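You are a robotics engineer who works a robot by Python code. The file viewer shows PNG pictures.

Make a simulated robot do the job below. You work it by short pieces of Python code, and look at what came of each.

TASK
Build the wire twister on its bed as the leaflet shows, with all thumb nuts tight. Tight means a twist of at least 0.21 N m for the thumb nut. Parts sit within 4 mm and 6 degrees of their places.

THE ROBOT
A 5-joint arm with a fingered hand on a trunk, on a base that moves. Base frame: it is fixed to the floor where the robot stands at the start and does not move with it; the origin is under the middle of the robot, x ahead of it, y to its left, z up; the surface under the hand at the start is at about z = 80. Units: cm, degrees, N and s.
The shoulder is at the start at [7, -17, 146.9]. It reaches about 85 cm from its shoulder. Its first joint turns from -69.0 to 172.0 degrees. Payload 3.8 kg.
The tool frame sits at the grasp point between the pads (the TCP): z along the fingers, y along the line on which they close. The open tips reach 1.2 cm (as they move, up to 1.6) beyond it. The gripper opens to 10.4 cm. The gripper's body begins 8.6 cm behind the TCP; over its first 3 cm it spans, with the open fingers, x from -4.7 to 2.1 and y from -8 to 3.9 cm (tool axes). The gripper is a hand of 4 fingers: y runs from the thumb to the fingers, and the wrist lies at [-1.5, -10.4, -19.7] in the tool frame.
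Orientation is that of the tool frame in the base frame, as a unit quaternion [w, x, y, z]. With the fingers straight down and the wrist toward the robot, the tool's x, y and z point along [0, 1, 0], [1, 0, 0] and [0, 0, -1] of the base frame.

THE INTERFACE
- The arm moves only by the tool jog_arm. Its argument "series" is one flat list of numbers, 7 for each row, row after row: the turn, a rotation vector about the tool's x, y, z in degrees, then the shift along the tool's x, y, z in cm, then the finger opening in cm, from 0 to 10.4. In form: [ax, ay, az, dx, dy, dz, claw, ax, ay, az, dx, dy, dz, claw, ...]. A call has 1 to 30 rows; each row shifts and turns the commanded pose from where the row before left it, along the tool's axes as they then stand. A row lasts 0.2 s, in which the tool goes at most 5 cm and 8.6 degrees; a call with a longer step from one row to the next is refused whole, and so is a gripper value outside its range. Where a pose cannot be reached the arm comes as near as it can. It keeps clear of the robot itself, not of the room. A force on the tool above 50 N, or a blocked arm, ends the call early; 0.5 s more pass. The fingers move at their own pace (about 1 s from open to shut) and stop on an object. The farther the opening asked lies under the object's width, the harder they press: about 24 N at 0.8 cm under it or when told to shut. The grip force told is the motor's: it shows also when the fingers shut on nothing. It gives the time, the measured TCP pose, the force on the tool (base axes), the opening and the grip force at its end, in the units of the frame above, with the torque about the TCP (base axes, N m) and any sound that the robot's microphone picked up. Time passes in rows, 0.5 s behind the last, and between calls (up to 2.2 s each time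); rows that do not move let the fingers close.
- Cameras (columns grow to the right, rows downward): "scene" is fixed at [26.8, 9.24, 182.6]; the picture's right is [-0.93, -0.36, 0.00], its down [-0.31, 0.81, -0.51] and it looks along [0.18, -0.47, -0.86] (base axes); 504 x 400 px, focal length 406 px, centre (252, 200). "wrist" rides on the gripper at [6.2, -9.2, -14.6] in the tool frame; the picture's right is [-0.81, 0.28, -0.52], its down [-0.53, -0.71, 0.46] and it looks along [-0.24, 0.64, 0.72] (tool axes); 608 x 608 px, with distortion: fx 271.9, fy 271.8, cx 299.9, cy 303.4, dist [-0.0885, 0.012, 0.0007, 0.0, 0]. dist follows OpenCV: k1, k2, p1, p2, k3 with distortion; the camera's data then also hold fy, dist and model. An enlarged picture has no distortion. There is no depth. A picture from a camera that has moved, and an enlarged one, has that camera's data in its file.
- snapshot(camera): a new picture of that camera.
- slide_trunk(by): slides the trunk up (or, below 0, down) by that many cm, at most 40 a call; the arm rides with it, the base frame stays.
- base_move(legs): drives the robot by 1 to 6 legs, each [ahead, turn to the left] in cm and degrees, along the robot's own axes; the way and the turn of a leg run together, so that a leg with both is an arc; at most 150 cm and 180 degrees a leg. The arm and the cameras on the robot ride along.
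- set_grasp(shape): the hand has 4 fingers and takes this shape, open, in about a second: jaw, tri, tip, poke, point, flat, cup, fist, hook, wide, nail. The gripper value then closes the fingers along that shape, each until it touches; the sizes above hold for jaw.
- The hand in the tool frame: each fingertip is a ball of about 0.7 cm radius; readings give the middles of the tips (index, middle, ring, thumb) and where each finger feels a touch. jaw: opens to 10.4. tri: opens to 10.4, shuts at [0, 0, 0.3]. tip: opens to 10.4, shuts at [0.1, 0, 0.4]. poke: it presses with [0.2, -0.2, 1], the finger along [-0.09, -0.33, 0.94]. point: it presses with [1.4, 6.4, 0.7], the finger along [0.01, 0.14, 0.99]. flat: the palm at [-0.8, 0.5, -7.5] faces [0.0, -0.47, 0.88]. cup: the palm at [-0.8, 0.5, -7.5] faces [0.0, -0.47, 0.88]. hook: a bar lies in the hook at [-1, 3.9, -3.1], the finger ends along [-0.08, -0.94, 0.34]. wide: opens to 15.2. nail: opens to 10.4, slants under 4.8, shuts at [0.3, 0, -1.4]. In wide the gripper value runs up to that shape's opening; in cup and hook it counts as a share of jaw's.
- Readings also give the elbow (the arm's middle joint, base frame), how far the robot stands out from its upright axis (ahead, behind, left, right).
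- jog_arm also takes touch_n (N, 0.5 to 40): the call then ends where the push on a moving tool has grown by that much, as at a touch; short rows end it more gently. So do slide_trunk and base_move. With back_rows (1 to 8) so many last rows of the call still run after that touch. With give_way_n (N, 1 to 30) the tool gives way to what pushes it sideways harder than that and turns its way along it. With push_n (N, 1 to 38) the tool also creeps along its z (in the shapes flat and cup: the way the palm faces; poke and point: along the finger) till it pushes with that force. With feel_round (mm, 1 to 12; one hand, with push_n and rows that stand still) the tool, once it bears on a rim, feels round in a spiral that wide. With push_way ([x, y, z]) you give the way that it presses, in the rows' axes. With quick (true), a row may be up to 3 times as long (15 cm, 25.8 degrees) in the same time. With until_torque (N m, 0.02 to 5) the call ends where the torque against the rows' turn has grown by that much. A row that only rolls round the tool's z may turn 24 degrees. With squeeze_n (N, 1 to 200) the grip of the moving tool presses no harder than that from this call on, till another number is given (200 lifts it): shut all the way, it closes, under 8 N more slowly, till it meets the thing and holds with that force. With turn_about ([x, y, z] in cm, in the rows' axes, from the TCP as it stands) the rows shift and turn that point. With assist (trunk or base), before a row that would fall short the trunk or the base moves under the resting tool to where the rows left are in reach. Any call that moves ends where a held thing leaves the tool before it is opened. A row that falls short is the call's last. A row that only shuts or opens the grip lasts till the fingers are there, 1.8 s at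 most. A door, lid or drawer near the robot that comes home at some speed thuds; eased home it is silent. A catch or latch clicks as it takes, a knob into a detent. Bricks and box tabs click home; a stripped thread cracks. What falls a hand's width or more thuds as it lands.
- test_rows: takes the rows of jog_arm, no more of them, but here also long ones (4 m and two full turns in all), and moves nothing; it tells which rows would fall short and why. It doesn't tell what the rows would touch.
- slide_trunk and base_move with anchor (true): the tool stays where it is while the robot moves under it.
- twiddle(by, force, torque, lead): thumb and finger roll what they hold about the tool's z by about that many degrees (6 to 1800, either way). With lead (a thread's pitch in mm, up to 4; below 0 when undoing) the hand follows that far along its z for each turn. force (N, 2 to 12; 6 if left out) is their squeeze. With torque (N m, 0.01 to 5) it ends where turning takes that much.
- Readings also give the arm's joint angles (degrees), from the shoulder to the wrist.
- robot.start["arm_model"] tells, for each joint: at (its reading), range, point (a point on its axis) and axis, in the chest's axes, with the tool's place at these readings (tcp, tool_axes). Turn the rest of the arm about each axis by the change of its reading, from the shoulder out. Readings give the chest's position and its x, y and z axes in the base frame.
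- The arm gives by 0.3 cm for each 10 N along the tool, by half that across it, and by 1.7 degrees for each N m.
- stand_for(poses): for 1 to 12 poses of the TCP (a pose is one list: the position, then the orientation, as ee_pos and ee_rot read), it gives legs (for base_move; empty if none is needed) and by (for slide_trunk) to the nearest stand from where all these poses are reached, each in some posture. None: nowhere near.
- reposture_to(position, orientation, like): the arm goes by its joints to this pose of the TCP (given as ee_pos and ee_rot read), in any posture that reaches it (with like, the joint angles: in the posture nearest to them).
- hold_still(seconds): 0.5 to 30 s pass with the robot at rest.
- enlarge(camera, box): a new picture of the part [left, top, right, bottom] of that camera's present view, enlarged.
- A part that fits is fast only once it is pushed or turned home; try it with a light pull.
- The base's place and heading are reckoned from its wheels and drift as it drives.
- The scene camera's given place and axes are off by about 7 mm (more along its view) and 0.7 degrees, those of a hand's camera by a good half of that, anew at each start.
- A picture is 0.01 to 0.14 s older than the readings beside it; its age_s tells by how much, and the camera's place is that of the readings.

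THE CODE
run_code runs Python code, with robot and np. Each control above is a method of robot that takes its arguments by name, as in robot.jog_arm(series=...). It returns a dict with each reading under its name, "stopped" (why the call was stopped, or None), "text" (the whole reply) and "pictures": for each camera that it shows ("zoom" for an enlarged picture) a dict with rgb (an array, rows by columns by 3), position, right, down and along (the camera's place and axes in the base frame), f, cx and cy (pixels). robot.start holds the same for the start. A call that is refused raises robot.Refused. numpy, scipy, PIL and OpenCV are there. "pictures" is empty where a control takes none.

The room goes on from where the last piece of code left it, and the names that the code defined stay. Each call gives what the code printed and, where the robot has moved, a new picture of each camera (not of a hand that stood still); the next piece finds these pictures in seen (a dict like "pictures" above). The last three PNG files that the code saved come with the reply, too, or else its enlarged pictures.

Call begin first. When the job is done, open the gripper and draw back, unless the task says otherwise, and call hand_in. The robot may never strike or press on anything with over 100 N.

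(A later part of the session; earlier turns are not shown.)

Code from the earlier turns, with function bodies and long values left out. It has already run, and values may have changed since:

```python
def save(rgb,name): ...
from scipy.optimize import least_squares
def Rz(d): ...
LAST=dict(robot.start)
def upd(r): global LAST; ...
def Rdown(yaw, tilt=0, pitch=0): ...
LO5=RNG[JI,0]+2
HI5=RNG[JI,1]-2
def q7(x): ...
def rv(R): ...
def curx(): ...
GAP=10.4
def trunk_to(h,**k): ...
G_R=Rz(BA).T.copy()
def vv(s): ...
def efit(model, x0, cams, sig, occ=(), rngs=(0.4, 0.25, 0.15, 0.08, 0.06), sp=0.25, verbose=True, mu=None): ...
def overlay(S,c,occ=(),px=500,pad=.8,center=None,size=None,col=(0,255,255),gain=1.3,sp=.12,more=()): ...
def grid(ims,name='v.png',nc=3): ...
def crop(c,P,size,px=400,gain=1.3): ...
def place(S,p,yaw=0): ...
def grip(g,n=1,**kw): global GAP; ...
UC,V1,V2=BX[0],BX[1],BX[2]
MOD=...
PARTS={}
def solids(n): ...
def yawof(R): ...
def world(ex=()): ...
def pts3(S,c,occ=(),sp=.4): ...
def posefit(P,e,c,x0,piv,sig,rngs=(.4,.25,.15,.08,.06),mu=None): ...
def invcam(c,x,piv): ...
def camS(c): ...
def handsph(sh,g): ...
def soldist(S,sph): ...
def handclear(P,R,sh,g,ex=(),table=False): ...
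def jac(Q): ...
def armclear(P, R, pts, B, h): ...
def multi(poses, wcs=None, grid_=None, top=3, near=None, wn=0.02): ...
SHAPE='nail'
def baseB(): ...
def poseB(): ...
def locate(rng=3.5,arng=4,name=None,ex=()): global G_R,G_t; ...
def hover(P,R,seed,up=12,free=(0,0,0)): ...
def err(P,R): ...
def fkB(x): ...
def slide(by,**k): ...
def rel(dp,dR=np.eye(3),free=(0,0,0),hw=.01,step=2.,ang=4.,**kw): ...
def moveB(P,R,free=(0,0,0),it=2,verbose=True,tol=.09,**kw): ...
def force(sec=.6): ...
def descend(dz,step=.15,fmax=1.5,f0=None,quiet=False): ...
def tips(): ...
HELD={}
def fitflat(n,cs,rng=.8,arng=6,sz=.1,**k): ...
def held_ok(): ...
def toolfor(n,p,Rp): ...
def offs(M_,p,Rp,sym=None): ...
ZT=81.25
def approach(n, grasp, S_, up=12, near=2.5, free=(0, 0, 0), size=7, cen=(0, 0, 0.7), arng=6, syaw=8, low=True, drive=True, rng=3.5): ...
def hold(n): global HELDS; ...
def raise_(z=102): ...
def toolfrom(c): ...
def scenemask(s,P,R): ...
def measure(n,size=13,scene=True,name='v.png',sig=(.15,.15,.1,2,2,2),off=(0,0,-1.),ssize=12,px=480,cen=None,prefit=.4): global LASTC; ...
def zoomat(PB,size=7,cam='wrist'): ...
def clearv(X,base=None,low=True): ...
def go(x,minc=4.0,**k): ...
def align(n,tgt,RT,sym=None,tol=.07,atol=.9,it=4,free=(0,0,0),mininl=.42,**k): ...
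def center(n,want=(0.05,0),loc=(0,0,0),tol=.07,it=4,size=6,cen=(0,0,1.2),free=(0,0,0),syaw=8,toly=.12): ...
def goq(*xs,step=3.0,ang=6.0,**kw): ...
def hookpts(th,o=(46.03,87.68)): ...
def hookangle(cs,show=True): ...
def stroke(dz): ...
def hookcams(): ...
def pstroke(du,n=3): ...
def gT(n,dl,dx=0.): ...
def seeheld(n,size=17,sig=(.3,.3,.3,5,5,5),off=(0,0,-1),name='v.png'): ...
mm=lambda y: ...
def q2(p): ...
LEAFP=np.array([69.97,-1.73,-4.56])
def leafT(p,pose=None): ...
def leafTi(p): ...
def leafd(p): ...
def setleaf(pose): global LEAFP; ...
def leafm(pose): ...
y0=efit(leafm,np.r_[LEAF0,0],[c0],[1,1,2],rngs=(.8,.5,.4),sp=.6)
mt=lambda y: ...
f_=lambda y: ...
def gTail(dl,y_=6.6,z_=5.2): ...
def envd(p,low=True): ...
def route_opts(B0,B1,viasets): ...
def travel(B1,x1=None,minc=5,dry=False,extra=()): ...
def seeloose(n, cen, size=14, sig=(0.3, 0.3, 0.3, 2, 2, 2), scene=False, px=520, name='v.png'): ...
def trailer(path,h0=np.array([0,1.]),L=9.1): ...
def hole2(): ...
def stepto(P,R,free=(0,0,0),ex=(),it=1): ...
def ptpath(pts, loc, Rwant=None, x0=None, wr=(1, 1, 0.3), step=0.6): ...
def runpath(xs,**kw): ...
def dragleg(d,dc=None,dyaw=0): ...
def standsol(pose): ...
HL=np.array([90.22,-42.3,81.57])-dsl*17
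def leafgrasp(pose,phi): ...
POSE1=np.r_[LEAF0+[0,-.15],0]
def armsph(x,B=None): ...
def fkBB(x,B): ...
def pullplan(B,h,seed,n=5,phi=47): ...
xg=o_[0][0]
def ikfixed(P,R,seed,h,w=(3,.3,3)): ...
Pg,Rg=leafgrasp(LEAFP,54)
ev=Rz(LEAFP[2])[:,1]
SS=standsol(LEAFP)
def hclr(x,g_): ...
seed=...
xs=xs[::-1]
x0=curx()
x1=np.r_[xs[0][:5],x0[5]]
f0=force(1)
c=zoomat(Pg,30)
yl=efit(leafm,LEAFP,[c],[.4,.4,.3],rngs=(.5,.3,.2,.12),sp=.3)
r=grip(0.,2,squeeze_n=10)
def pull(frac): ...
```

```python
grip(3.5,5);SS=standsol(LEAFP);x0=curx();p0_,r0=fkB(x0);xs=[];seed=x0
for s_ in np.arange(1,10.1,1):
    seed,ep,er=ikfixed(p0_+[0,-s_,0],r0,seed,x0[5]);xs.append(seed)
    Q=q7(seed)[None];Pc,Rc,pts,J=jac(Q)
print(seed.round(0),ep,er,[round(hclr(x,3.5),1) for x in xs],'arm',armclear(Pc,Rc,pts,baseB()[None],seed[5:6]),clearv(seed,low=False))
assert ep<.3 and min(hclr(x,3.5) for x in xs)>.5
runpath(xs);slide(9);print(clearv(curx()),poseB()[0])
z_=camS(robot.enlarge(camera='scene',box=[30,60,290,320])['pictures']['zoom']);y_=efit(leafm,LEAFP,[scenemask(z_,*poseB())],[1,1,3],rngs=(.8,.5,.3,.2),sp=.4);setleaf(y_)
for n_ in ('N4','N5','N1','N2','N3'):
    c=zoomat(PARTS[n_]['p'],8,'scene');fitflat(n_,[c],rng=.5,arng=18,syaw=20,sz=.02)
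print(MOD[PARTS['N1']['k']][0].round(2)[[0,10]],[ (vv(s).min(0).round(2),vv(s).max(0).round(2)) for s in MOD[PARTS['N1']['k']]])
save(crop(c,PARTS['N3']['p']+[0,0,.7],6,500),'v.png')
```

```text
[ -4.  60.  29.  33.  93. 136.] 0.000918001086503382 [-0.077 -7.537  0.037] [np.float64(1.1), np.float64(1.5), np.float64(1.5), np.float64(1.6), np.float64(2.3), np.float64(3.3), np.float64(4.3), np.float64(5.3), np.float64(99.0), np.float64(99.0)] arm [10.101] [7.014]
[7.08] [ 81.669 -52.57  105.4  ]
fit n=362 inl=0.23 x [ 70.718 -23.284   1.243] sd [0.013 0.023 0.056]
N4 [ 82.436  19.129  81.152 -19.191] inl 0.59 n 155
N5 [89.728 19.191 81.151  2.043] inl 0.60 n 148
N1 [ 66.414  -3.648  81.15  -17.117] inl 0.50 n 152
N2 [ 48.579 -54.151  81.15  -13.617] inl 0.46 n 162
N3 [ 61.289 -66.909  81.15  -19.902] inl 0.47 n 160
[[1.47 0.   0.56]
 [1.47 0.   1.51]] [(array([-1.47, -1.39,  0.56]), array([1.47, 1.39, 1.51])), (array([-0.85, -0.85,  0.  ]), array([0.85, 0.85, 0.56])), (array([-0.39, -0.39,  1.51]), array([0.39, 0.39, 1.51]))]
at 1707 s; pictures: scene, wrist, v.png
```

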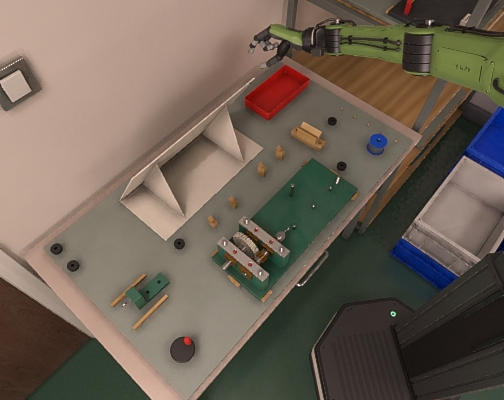

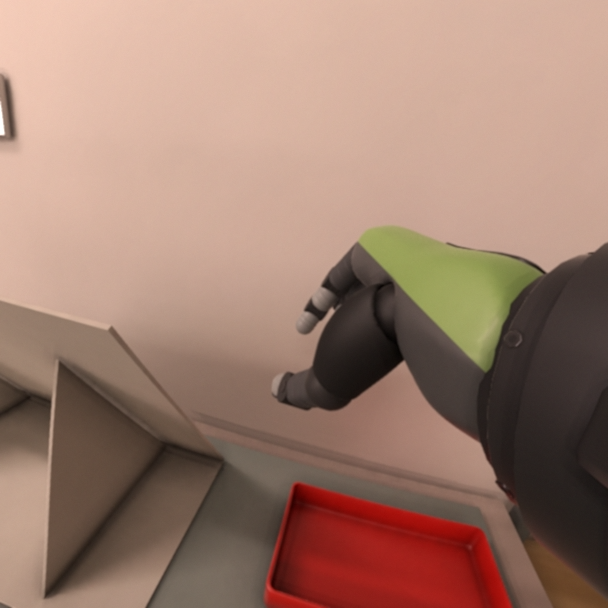

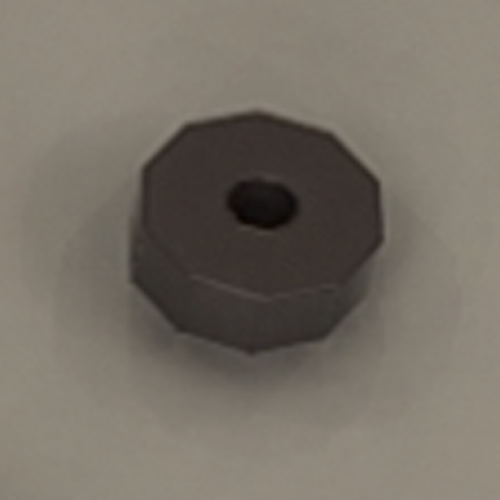

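```python
STUD={'LF':(UC-5.8,V1),'LB':(UC+5.8,V1),'RF':(UC-5.8,V2),'RB':(UC+5.8,V2)}
ZST=92.18;ZNS=90.24
def gN(n,yaw,dz=1.4):
    # tool yaw snapped to the nearest flat
    def g_():
        a=PARTS[n];y0_=yawof(a['R'])+18;yw=y0_+36*np.round((yaw-y0_)/36)
        return a['p']*[1,1,0]+[0,0,ZT+dz],Rdown(yw)
    return g_
def nutplan(n,st,yaws=(50,70,90,110),top=3,near=None):
    alts=[gN(n,yw)() for yw in range(-180,180,36)];alts=[a_ for a_ in alts if handclear(*a_,'tip',3.8,[n])[0][1]>1.0]
    pl=[(np.array([*STUD[st],ZST+.5]),Rdown(yw)) for yw in yaws];pl=[a_ for a_ in pl if handclear(np.array([*STUD[st],ZNS+1.4]),a_[1],'tip',3.6,[n])[0][1]>.25]
    print([round(yawof(a_[1]@np.array([[0,1,0],[1,0,0],[0,0,-1.]]).T)) for a_ in alts],[round(yawof(a_[1]@np.array([[0,1,0],[1,0,0],[0,0,-1.]]).T)) for a_ in pl])
    return multi([alts,pl],wcs=[.5,1],top=top,near=baseB() if near is None else near),alts,pl
for st in STUD: print(st,[(yw,handclear(np.array([*STUD[st],ZNS+1.4]),Rdown(yw),'tip',3.6)[0]) for yw in (0,30,50,70,90,110)])
o,alts,pl=nutplan('N1','LF')
```

```text
LF [(0, ('U1', 0.15)), (30, ('T1', 0.32)), (50, ('T1', 0.56)), (70, ('T1', 0.85)), (90, ('T1', 0.96)), (110, ('T1', 0.83))]
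LB [(0, ('U2', 0.03)), (30, ('T1', 0.31)), (50, ('gear', 0.37)), (70, ('gear', 0.04)), (90, ('gear', 0.23)), (110, ('T1', 0.83))]
RF [(0, ('U4', 0.15)), (30, ('T2', 0.32)), (50, ('T2', 0.56)), (70, ('T2', 0.85)), (90, ('T2', 0.96)), (110, ('T2', 0.83))]
RB [(0, ('U3', 0.03)), (30, ('T2', 0.31)), (50, ('T2', 0.56)), (70, ('gear', 0.82)), (90, ('gear', 0.24)), (110, ('gear', 0.1))]
[-107, -71, -35, 1, 37, 73, 109] [50, 70, 90, 110]
B [  0.  -29.5  60. ] tot 9.0
      [-48. 128.  84.  16. 118. 109.   5.] 4.7
      [-49. 117. 122.  -1.  77. 127.   3.] 4.1
B [  5.  -44.5  75. ] tot 9.8
      [-54. 127.  81.   7. 128. 113.   5.] 6.0
      [-44. 124. 122.  -7.  97. 124.   3.] 3.3
B [  0. -12.  45.] tot 10.2
      [-44. 125.  90.  21. 104. 109.   5.] 3.9
      [-57. 102. 124.  -9.  64. 134.   2.] 5.9
at 1707 s; pictures: none, as the robot has not moved
```

```python
S_=dict(B=o[0]['B'],x=o[0]['xs'][0]);XP=o[0]['xs'][1]
grip(3.8,3)
g=gN('N1',73)
approach('N1',g,S_,up=14,near=3,size=7,cen=(0,0,1.),arng=10,syaw=12)
```

```text
legs [[0.0, 33.0], [4.0, 0.0], [0.0, -22.0]] carry 1 clear 12.1 gap 16.0
base [  0.1 -29.6  59.8]
ik [-47.5 128.1  84.3  15.6 118.  108.6] err 0.0 [ 0. -0.  0.]
locate d [ 0.255  0.097 -0.013 -0.083  0.018 -0.303] score 0.73/0.43 inl 0.44 n 789 base [  0.026 -29.796  60.103]
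N1 [ 66.348  -3.635  81.17  -14.406] inl 0.76 n 146
hand clearance [('bed', 3.55), ('leaf', 4.35), ('gear', 5.28)]
ik [-46.7 127.9  83.2  18.6 116.  107.8] [ 0. -0.  0.] (5.4, 'leaf')
moveB x [-46.8 128.1  83.2  18.4 116.2 110.9] err [-0.012  0.07   0.09 ] [0.105 0.123 0.042] F [-1.3, -0.8, -0.2]
N1 [ 66.354  -3.763  81.188 -15.034] inl 0.78 n 116
at 1728 s; pictures: scene, wrist, v.png
```

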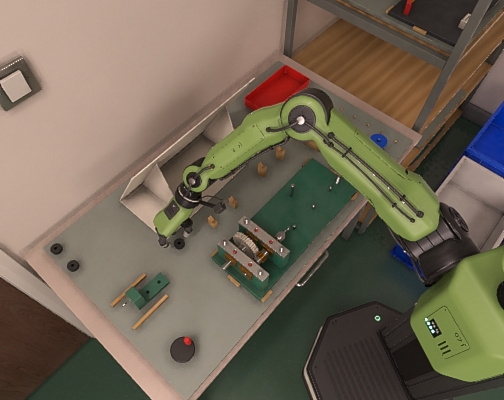

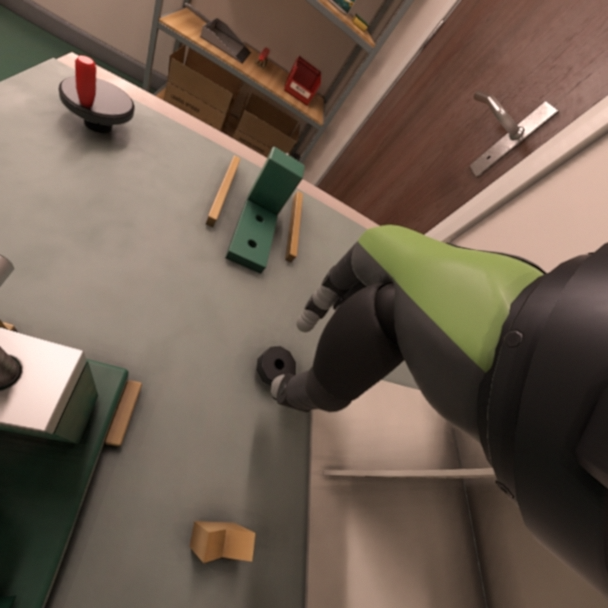

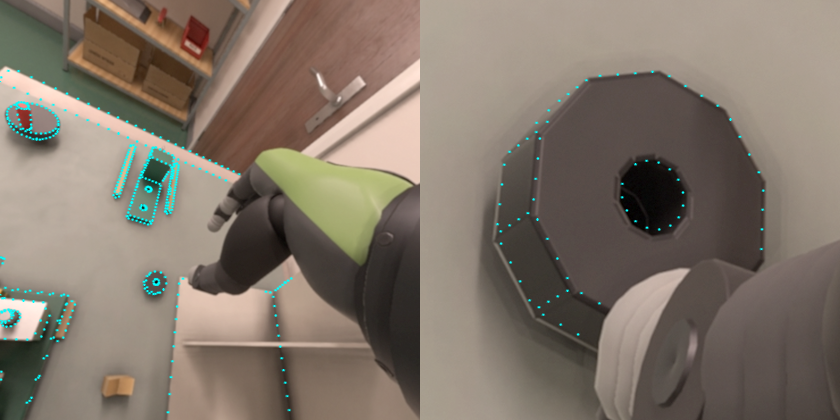

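```python
def takeN(n,g,sq=6):
    slide(g()[0][2]+1.0-poseB()[0][2]);t=center(n,want=(.05,-.05),tol=.06,toly=.1,it=5,size=6,cen=(0,0,1.),syaw=6)
    dyaw=np.degrees(rv(g()[1]@poseB()[1].T));print('yaw off',dyaw)
    if abs(dyaw[2])>3: rel([0,0,0],Rz(dyaw[2]));t=center(n,want=(.05,-.05),tol=.06,toly=.1,it=4,size=6,cen=(0,0,1.),syaw=6)
    f0=force(1);slide(-(t[2]-1.6));descend(.7,.08,1.0,f0);slide(.2)
    grip(0.,1,squeeze_n=sq);r=grip(0.,2);print('closed',r['finger_gap'],r['grip_force'],tips(),force()-f0)
    Pn,Rn=poseB();a=PARTS[n];HELD[n]=(np.array([.05,-.05,1.4]),Rn.T@a['R'])
    for s_ in (.2,.3,.7): slide(s_)
    a['on']=False;seeheld(n,size=6,sig=(.2,.2,.15,5,5,6),off=(0,0,-.6));hold(n)
takeN('N1',g)
```

```text
in tool [-0.1  -0.07  2.51] inl 0.82
in tool [ 0.15 -0.01  2.47] inl 0.78
in tool [ 0.08 -0.08  2.4 ] inl 0.77
yaw off [0.114 0.01  1.496]
82.85:(0.1 0.2 0.3) 82.86:(-0.3 0.3 0.3) 82.67:(-0.4 -0.2 0.5) 82.49:(-0.3 -0.2 0.7) 82.50:(-0.0 0.3 0.2) 82.42:(-0.2 -0.1 0.7) 82.41:(-0.6 -0.1 2.7)
closed 2.06 5.5 ['fingertips: [[0.0, 1.63, 0.37], [-0.92, -0.3, -5.82], [-2.53, -0.53, -6.46], [0.0, -2.1, 0.32]]', 'touch: [[0.02, 1.16, 0.42], -, -, [-0.07, -1.55, 0.33]]'] [-0.734 -0.095  0.67 ]
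inhand [ 0.01 -0.08  1.37] d [-0.04 -0.03 -0.03  0.55 -0.13 -0.02] inl 0.85 n 115
   tilt [-0.7  0.1  0. ] gap 2.06 ['touch: [[0.0, 1.13, 0.37], -, -, [0.01, -1.58, 0.27]]']
at 1745 s; pictures: scene, wrist, v.png
```

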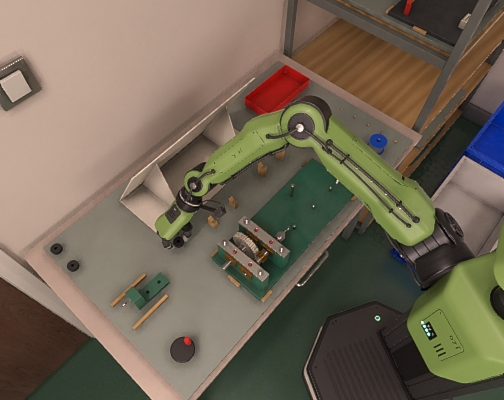

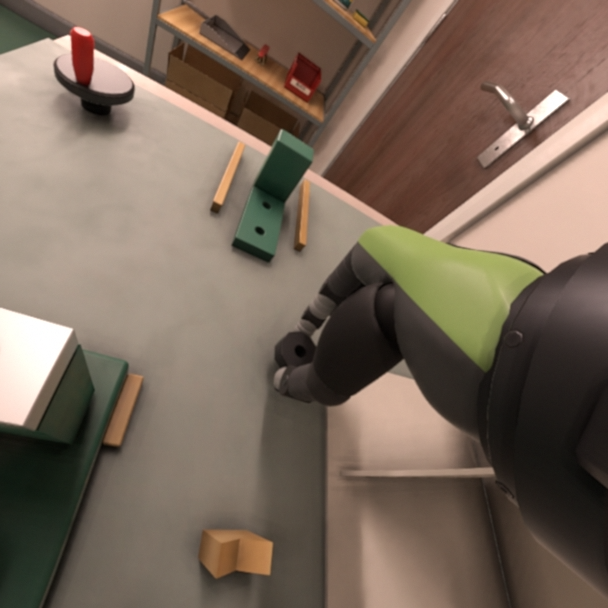

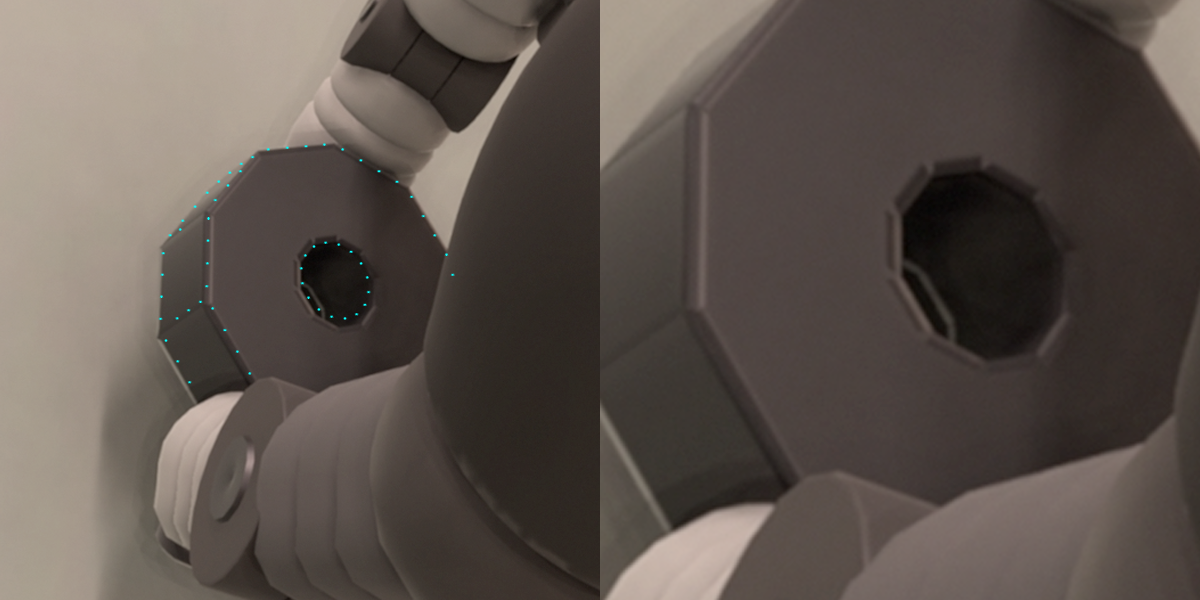

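```python
KN=dict(size=11,ssize=10,sig=(.15,.15,.1,3,3,4),off=(0,0,-.3),prefit=.3,px=560)
def overstud(n,xy,ztop,yaw,seed,up=7):
    Rt=Rdown(yaw);Rp=Rt@HELD[n][1];Rp=Rz(yawof(Rp));Pt,Rt=toolfor(n,[*xy,ztop+.45],Rp)
    x,y=hover(Pt,Rt,seed,up=up);go(y);held_ok();locate(rng=3.5);seeheld(n,size=6,sig=(.2,.2,.15,4,4,5),off=(0,0,-.6),name=None)
    Pt,Rt=toolfor(n,[*xy,ztop+.45],Rp);moveB(Pt+[0,0,2.],Rt,it=1);slide(-1.9)
    return align(n,np.array([*xy,ztop+.4]),Rp,sym=2,tol=.045,atol=1.2,it=6,**KN)
raise_(100)
M=overstud('N1',STUD['LF'],ZST,108,XP)
```

```text
raised to [66.3 -3.7 99.8]
ik [-48.1 116.4 122.6  -2.1  78.8 128.4] err 0.0 [-0.  0. -0.]
upright path: tilt 1 clear 4.8
gap 2.04 ['touch: [[-0.03, 1.23, 0.36], -, -, [-0.02, -1.6, 0.35]]']
locate d [ 0.136 -0.114  0.009 -0.001 -0.056 -0.012] score 0.64/0.44 inl 0.27 n 1323 base [ -0.176 -29.757  60.115]
inhand [ 0.04 -0.11  1.33] d [ 0.03 -0.03 -0.04 -2.07 -0.79  0.91] inl 0.88 n 114
   tilt [ 2.5  0.1 -0. ] gap 2.04 ['touch: [[0.01, 1.19, 0.39], -, -, [0.03, -1.61, 0.28]]']
moveB x [-48.9 119.9 121.7  -1.   81.  130.6] err [-0.011  0.069 -0.053] [ 0.257  0.338 -0.239] F [-0.2, 0.9, 0.4]
cam [-0.08 -0.06 -0.02  0.02  0.01 -0.02] inl 0.69 | inhand [ 0.05 -0.1   1.33] d [ 0.01  0.01 -0.    0.39  2.22 -0.79] inl 0.68 n 149
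   part at [42.889 -9.49  92.622] need dp [-0.105  0.017 -0.042] drot [ 1.117 -1.612  0.   ]
cam [-0.18  0.08 -0.02  0.   -0.03  0.02] inl 0.70 | inhand [ 0.07 -0.13  1.3 ] d [ 0.02 -0.03 -0.03  0.64  0.07 -0.91] inl 0.71 n 133
   part at [42.885 -9.482 92.694] need dp [-0.101  0.01  -0.114] drot [ 1.206 -0.119  0.   ]
cam [-0.27 -0.06 -0.01  0.02 -0.02 -0.06] inl 0.72 | inhand [ 0.08 -0.14  1.29] d [ 0.01 -0.01 -0.    0.19  0.15  0.21] inl 0.71 n 133
   part at [42.711 -9.598 92.583] need dp [ 0.072  0.125 -0.003] drot [-0.003 -0.267  0.   ]
cam [-0.17 -0.06 -0.03  0.02 -0.    0.  ] inl 0.73 | inhand [ 0.04 -0.15  1.29] d [-0.03 -0.01 -0.    0.51 -0.61  0.06] inl 0.76 n 132
   part at [42.821 -9.431 92.634] need dp [-0.038 -0.041 -0.054] drot [ 0.276  0.494 -0.   ]
cam [-0.3  -0.03 -0.    0.02 -0.01  0.01] inl 0.74 | inhand [ 0.04 -0.15  1.29] d [-0.01 -0.    0.    0.43 -0.51  0.41] inl 0.78 n 130
   part at [42.757 -9.525 92.546] need dp [0.026 0.052 0.034] drot [ 0.52   1.095 -0.   ]
cam [-0.14  0.    0.    0.   -0.04  0.06] inl 0.72 | inhand [ 0.03 -0.14  1.3 ] d [-0.01  0.01  0.01 -0.08 -0.08 -0.42] inl 0.77 n 150
   part at [42.872 -9.4   92.623] need dp [-0.089 -0.073 -0.043] drot [ 0.012  0.227 -0.   ]
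at 1761 s; pictures: scene, wrist, v.png
```

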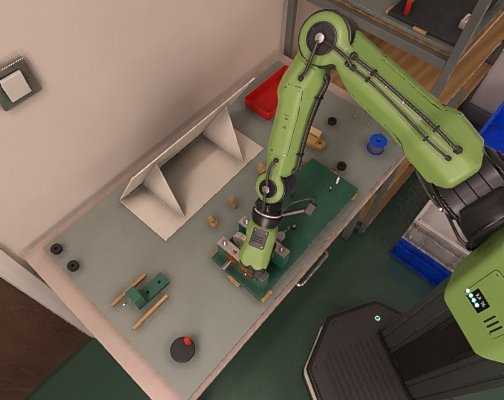

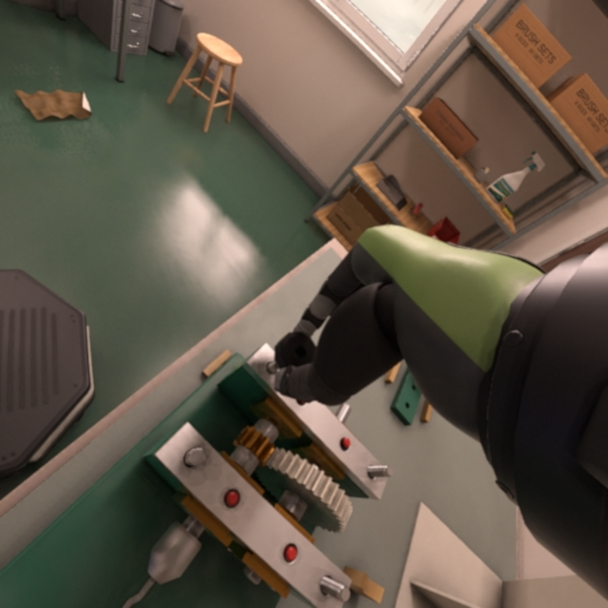

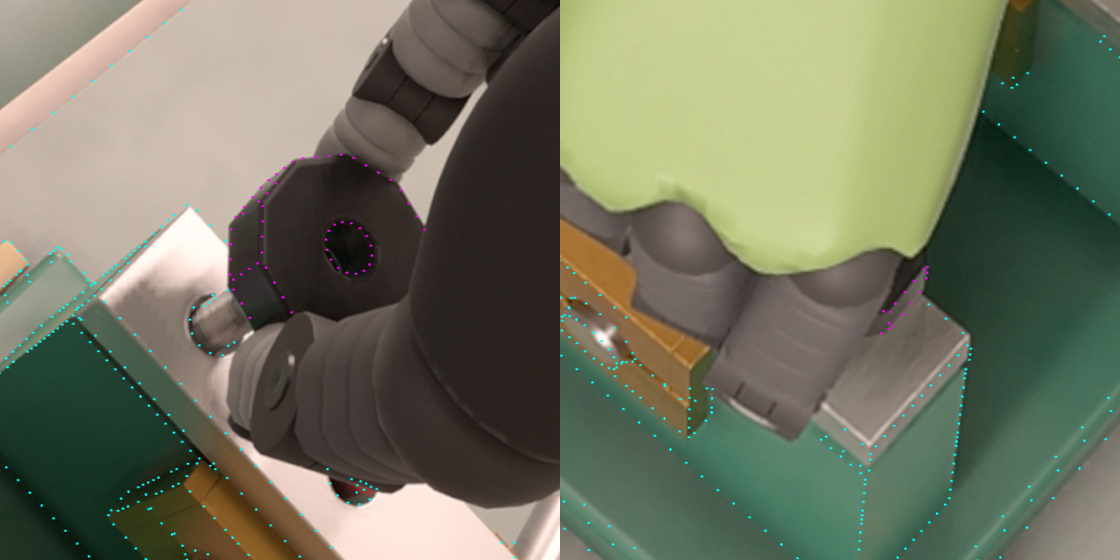

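```python
Rp=M[1]
def trim(n,xy,z,M,tol=.06,it=6):
    for i in range(it):
        d=np.r_[xy,0]-M[0]*[1,1,0]
        if np.linalg.norm(d)<tol: break
        rel(d*.9);M=measure(n,**dict(KN,scene=False,prefit=0,sig=(.05,.05,.03,1.5,1.5,2)))
    print('left',(np.r_[xy,z]-M[0]).round(2),'tilt',np.degrees(np.cross([0,0,1],M[1][:,2])).round(1));return M
M=trim('N1',STUD['LF'],ZST,M)
f0=force(1);d,f=descend(M[0][2]-ZST+.9,.1,2.,f0);print(d,tips()[1:])
M=measure('N1',**dict(KN,prefit=0));offs(M,[*STUD['LF'],ZST],Rp,2)
```

```text
cam [-0.17  0.07  0.02  0.01 -0.04  0.08] inl 0.72 | inhand [ 0.03 -0.14  1.3 ] d [ 0.   -0.   -0.    0.07 -0.06 -0.01] inl 0.78 n 115
left [-0.02  0.   -0.45] tilt [-0.1 -0.3  0. ]
93.83:(-0.1 0.0 0.2) 93.74:(0.1 0.2 0.3) 93.60:(0.2 0.4 0.3) 93.48:(-0.2 0.3 0.0) 93.30:(0.4 0.2 0.4) 93.30:(0.1 0.1 -0.2) 93.19:(0.3 -0.2 -0.1) 93.16:(0.0 0.2 0.3) 92.96:(0.2 -0.0 0.4) 92.85:(0.1 0.5 0.2) 92.82:(0.1 0.2 0.0) 92.79:(0.2 0.1 -0.0) 92.61:(0.1 -0.2 0.0) 92.59:(-0.2 0.3 -0.2)
1.3535564689920618 ['touch: [[-0.02, 1.13, 0.33], -, -, [0.0, -1.58, 0.31]]']
cam [-0.14  0.08  0.    0.02 -0.02 -0.06] inl 0.74 | inhand [ 0.05 -0.15  1.3 ] d [ 0.02 -0.01 -0.    0.06 -0.31  0.41] inl 0.76 n 147
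   part at [42.747 -9.465 91.286] need dp [ 0.036 -0.007  0.894] drot [0.062 0.305 0.   ]
at 1778 s; pictures: scene, wrist, v.png
```

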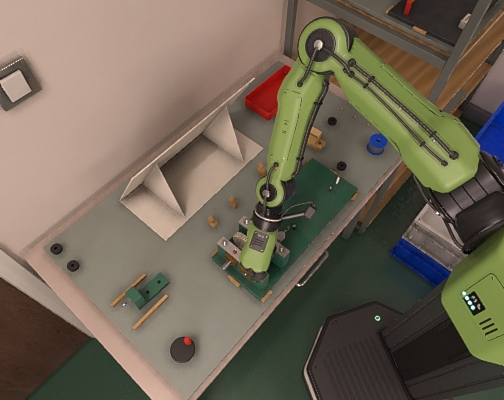

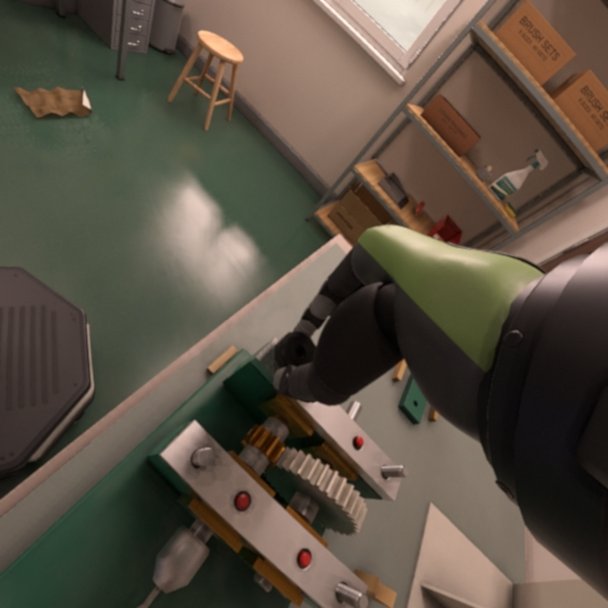

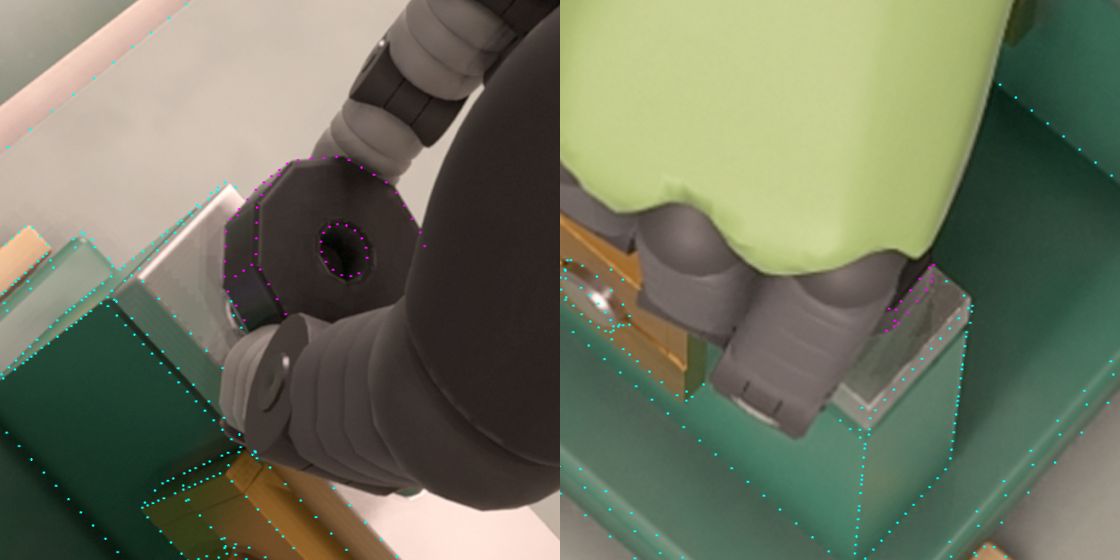

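```python
d,f=descend(1.15,.08,2.,f0);print(d,tips()[1:],LAST['text'][-400:])
M=measure('N1',**dict(KN,prefit=0));offs(M,[*STUD['LF'],ZNS],Rp,2)
```

```text
92.54:(-0.4 0.3 -0.0) 92.37:(-0.2 0.0 0.2) 92.37:(-0.1 0.3 0.1) 92.18:(-0.2 -0.7 -0.3) 92.18:(-0.4 -0.9 0.6) 92.08:(-0.6 -0.2 2.8)
0.48000000000000004 ['touch: [[0.0, 1.22, 0.31], -, -, [0.03, -1.65, 0.37]]'] ]]
touch: [[0.0, 1.22, 0.31], -, -, [0.03, -1.65, 0.37]]
joint angles: [-47.9, 116.9, 0.0, 123.0, 0.0, -2.3, 78.1]
elbow: [31.43, -51.85, 134.54]
trunk travel left (down, up): [-71.7, 22.3]
robot x, y, heading: [-13.1, -26.2, 36.5]
stands out: [44.5, 27.2, 30.9, 55.1]
chest position: [-13.04, -26.04, 126.54]
chest axes: [[0.8063, 0.5915, 0.0003], [-0.5915, 0.8063, 0.0001], [-0.0002, -0.0003, 1.0]]
cam [-0.15 -0.03 -0.03  0.02 -0.01 -0.06] inl 0.73 | inhand [ 0.05 -0.16  1.27] d [ 0.   -0.   -0.03  0.59  0.3   0.57] inl 0.71 n 143
   part at [42.753 -9.443 90.833] need dp [ 0.031 -0.03  -0.593] drot [0.622 0.184 0.002]
at 1785 s; pictures: scene, wrist, v.png
```

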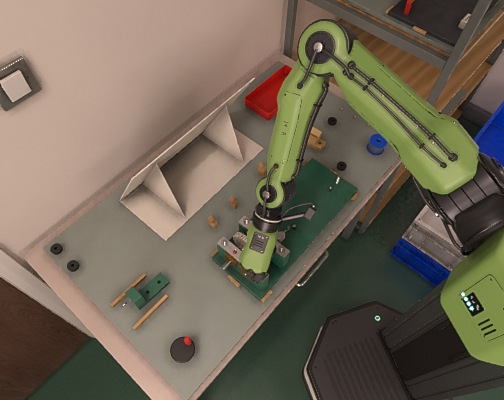

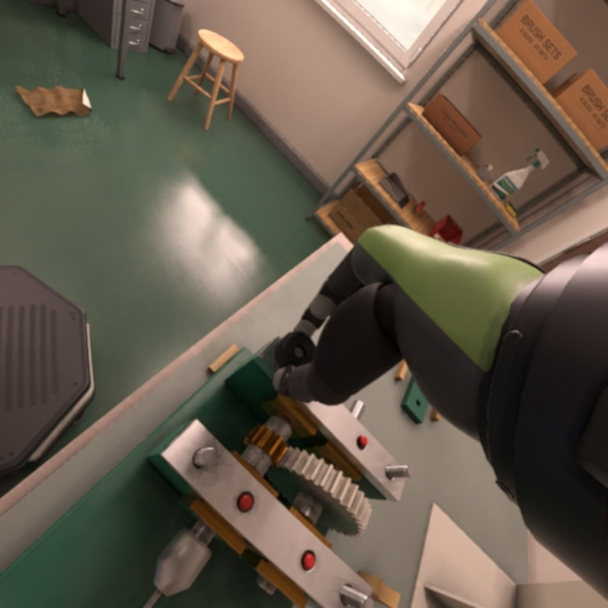

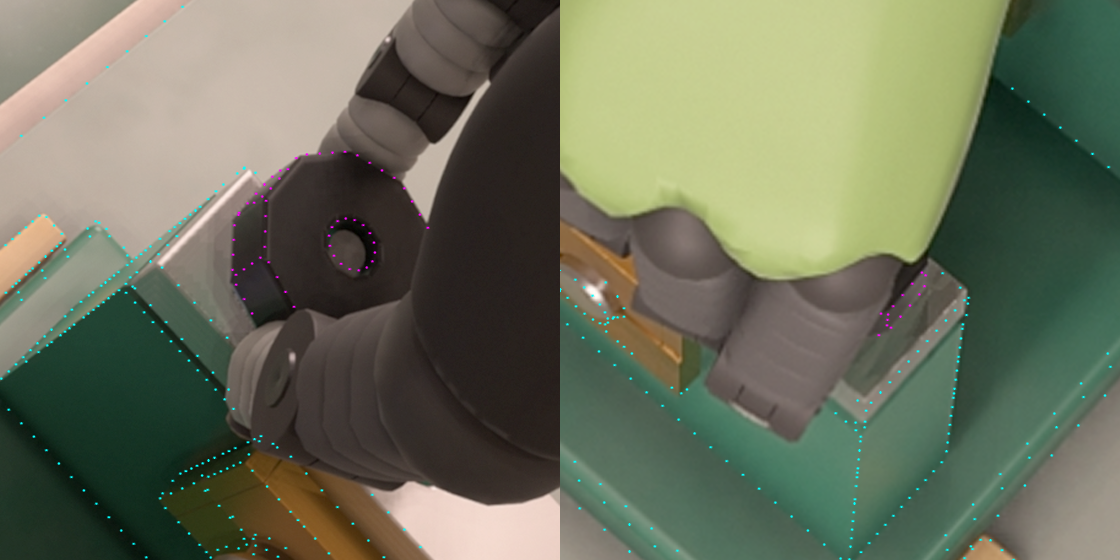

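```python
def twid(by,**kw):
    global GAP
    r=upd(robot.twiddle(by=by,**kw));GAP=float(r['finger_gap'])
    print('\n'.join(l for l in r['text'].split('\n') if not l.startswith(('joint','elbow','trunk','robot x','stands','chest'))));return r
def seenut(n,xy,z,name='v.png'):
    a=PARTS[n];cen=np.array([*xy,z+1.]);Wd=world([n]);c=zoomat(cen,11);Pe,e,sm=pts3(Wd,c,occ=place(MOD[a['k']],[*xy,z],0),sp=.15)
    x,inl=posefit(Pe,e,c,np.zeros(6),cen,[.2,.2,.07,.12,.12,.2],rngs=(.4,.3,.2,.12,.08,.05,.05));c2=invcam(c,x,cen);best=None
    for dz in (.1,-.15,-.4):
        for yw in (0,12,24):
            y=efit(lambda y:place(MOD[a['k']],y[:3],y[3]),np.r_[xy,z+dz,yw],[c2],[.02,.02,.5,15],rngs=(.2,.12,.08,.05),sp=.1,verbose=False)
            if best is None or efit.inl>best[0]: best=(efit.inl,y)
    y=best[1];a.update(p=y[:3],R=Rz(y[3]),on=True);P,R=toolfrom(c2);print(n,'at',y.round(2),'inl %.2f'%best[0],'in tool',(R.T@(y[:3]-P)).round(2),'tilt',np.degrees(np.cross([0,0,-1],R[:,2])).round(1))
    if name: grid([overlay(solids(n),c2,center=cen,size=7,px=500,sp=.2,col=(255,0,255)),crop(c2,cen,7,500)],name)
    return P,R
hold(None)
r=twid(360,force=6,torque=.1,lead=1.5)
Pv,Rv=seenut('N1',STUD['LF'],90.7)
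```

```text
time_s: 1805.2
ee_pos: [34.35, -24.79, 91.9]
ee_rot: [0.004, 0.043, 0.999, 0.006]
wrist_force: [0.1, -0.2, 0.2]
torque: [0.0, 0.0, 0.02]
finger_gap: 2.82
grip_force: 0.0
shape: tip
fingertips: [[0.78, 1.99, 0.44], [-0.9, -0.33, -5.17], [-2.48, -0.45, -5.93], [-0.65, -2.39, 0.25]]
fingers rolled: 358.0
strokes: 10
N1 at [42.77 -9.47 90.71 30.1 ] inl 0.72 in tool [ 0.04 -0.11  1.22] tilt [ 0.8 -0.2  0. ]
at 1805 s; pictures: scene, wrist, v.png
```

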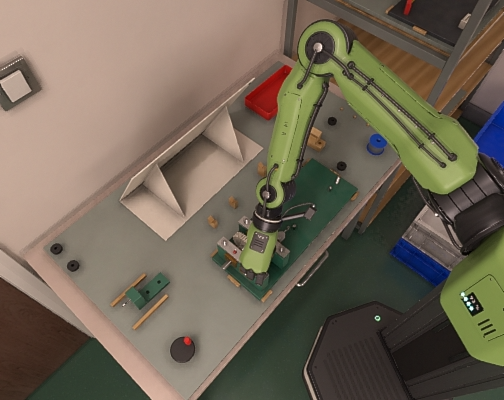

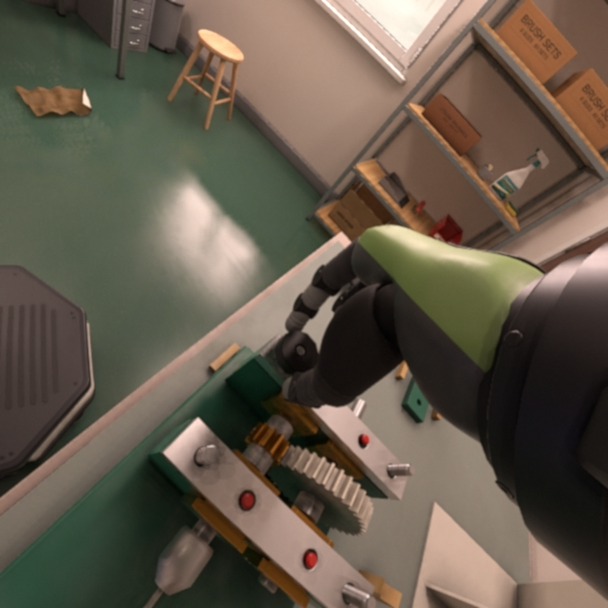

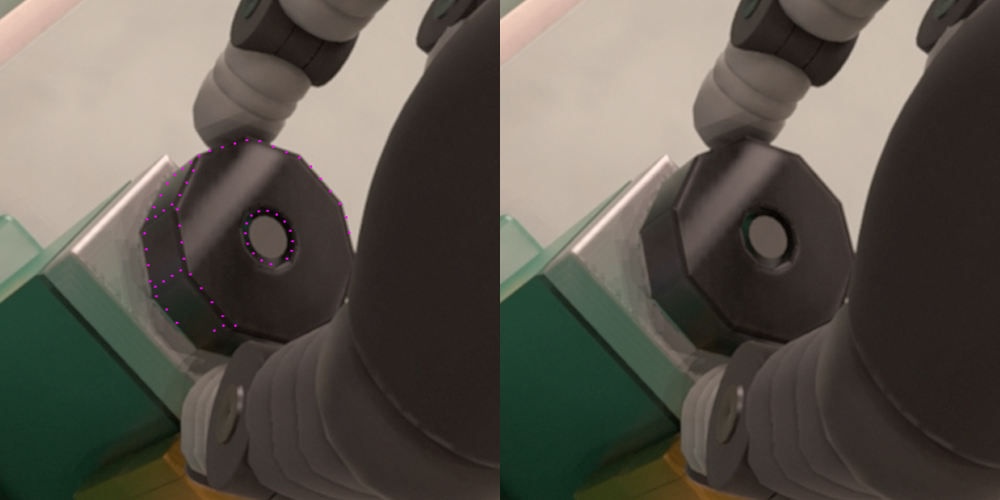

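```python
slide(.15)
r=twid(1060,force=6,torque=.1,lead=1.25)
Pv,Rv=seenut('N1',STUD['LF'],90.4)
```

```text
time_s: 1857.9
ee_pos: [34.31, -24.7, 92.11]
ee_rot: [0.005, 0.043, 0.999, 0.006]
wrist_force: [0.7, -1.5, 0.6]
mean force: [0.51, -0.71, 0.28]
torque: [-0.02, 0.03, -0.05]
finger_gap: 2.53
grip_force: 8.9
shape: tip
fingertips: [[0.02, 1.89, 0.34], [-0.92, -0.32, -5.87], [-2.52, -0.39, -6.67], [0.01, -1.98, 0.35]]
touch: [[0.21, 1.45, 0.33], -, -, [-0.15, -1.48, 0.3]]
fingers rolled: 870.0
strokes: 22
stopped: the wrist has no room to roll
N1 at [42.79 -9.47 90.34  2.27] inl 0.63 in tool [ 0.02 -0.04  1.74] tilt [ 0.8 -0.3  0. ]
at 1858 s; pictures: scene, wrist, v.png
```

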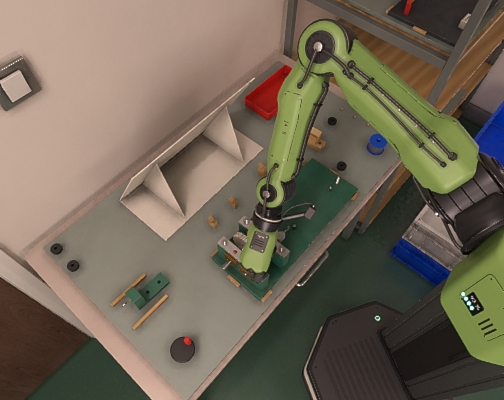

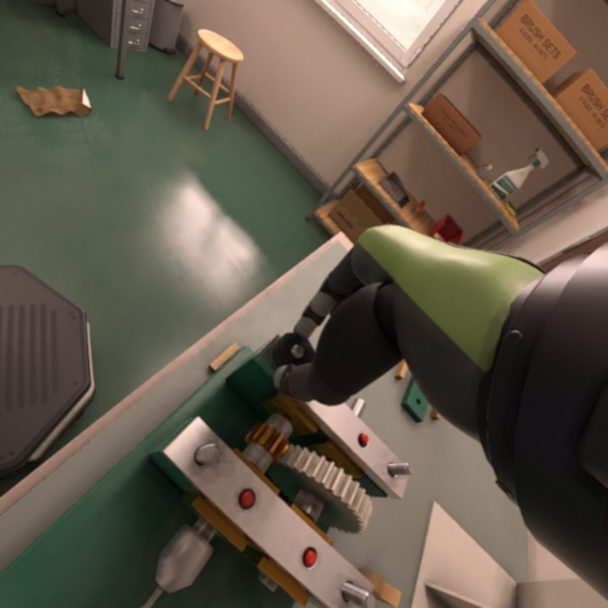

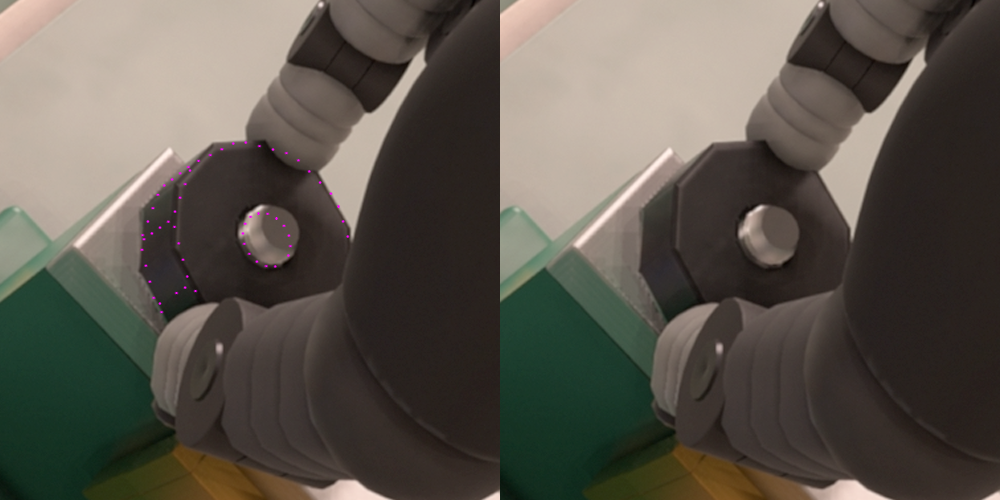

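```python
grip(3.4,3,squeeze_n=200);slide(-.33)
r=twid(300,force=8,torque=.12)
Pv,Rv=seenut('N1',STUD['LF'],90.3)
```

```text
time_s: 1878.9
ee_pos: [34.48, -24.69, 91.76]
ee_rot: [0.004, 0.055, 0.998, 0.007]
wrist_force: [0.5, 1.3, -0.7]
torque: [0.02, 0.03, -0.04]
finger_gap: 4.51
grip_force: 0.1
shape: tip
fingertips: [[-0.02, 2.92, 0.47], [-0.96, -0.29, -4.86], [-2.51, -0.66, -5.6], [-0.02, -3.13, 0.36]]
fingers rolled: 60.0
strokes: 2
stopped: the twist at the wrist rose to the torque asked for
N1 at [42.77 -9.47 90.37 13.06] inl 0.60 in tool [ 0.12 -0.07  1.36] tilt [ 0.9 -0.2  0. ]
at 1879 s; pictures: scene, wrist, v.png
```

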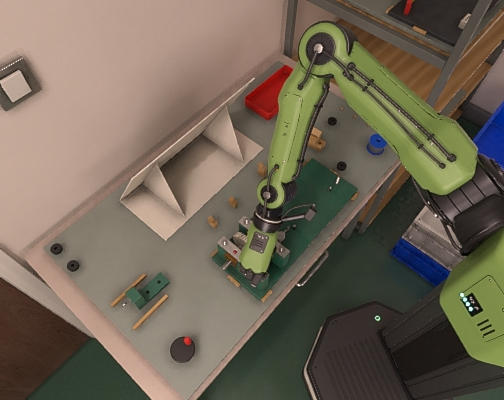

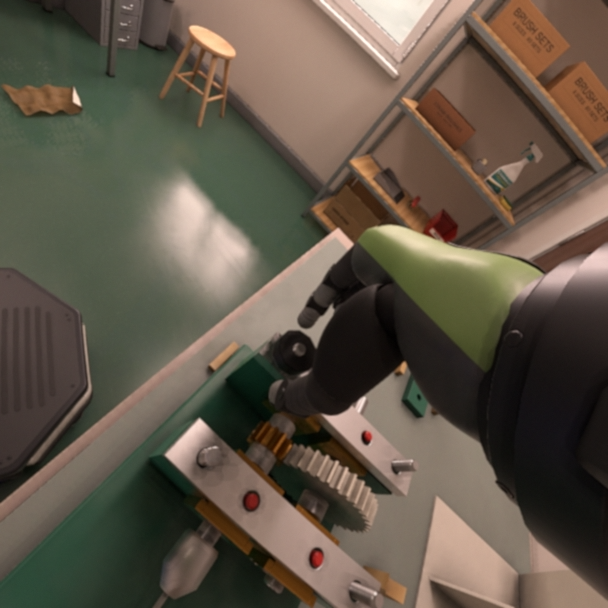

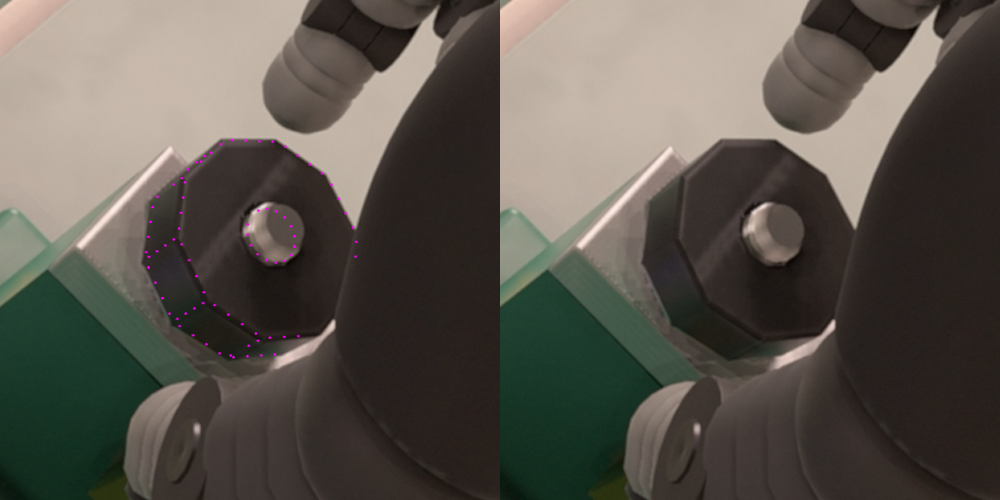

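```python
def wrench(n=4):
    F=[];T=[]
    for i in range(n):
        r=upd(robot.hold_still(seconds=.5));F.append(G_R@np.array(r.get('mean force',r['wrist_force']),float));T.append(G_R@np.array(r['torque'],float))
    wrench.sd=np.std(T,0);return np.mean(F,0),np.mean(T,0)
print(upd(robot.hold_still(seconds=1))['text'][:330])
F0,T0_=wrench(10);print(F0,T0_,wrench.sd)
def turnabout(cen,deg,step=1.5,**kw):
    # turn the tool about the vertical through cen (given in the tool frame), trunk fixed
    x0=curx();p0_,r0=fkB(x0);c_=p0_+r0@cen;n=max(1,int(np.ceil(abs(deg)/step)));xs_=[];x=x0[:5]
    for k in range(1,n+1):
        Rw=Rz(deg*k/n)@r0
        f_=lambda y:(lambda p,r:np.r_[p+r@cen-c_,10*rv(Rw.T@r)])(*fkB(np.r_[y,x0[5]]))
        x=least_squares(f_,np.clip(x,LO5+.01,HI5-.01),bounds=(LO5,HI5)).x;xs_.append(np.r_[x,x0[5]])
    return xs_,np.degrees(rv(Rw.T@fkB(xs_[-1])[1]))
for d_ in (-10,-20,-30,-45,20): xs,er=turnabout(np.array([0,-.1,.35]),d_,step=5);print(d_,xs[-1].round(0),er.round(2))
```

```text
time_s: 1879.9
ee_pos: [34.48, -24.7, 91.74]
ee_rot: [0.004, 0.055, 0.998, 0.007]
wrist_force: [-0.4, 0.7, 0.8]
mean force: [-0.3, -0.1, 0.04]
torque: [0.02, -0.02, -0.01]
finger_gap: 4.51
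grip_force: 0.1
shape: tip
fingertips: [[-0.02, 2.92, 0.47], [-0.96, -0.29, -4.86], [-2.51, -0.66, -5.6], [-0.02, -3.13, 0.36]]
joint angles:
[ 0.005  0.032 -0.113] [ 0.004  0.007 -0.002] [0.014 0.015 0.018]
-10 [-48. 114. 127. -13.  85. 126.] [-0.02 -0.04  0.01]
-20 [-48. 114. 130. -22.  93. 126.] [ 0.17  0.29 -0.11]
-30 [-49. 117. 133. -31. 103. 126.] [ 1.16  1.01 -0.37]
-45 [-54. 130. 137. -46. 128. 126.] [ 2.72 -0.21  0.37]
20 [-49. 121. 117.  12.  66. 126.] [ 0.95 -1.33  0.58]
at 1885 s; pictures: scene, wrist
```

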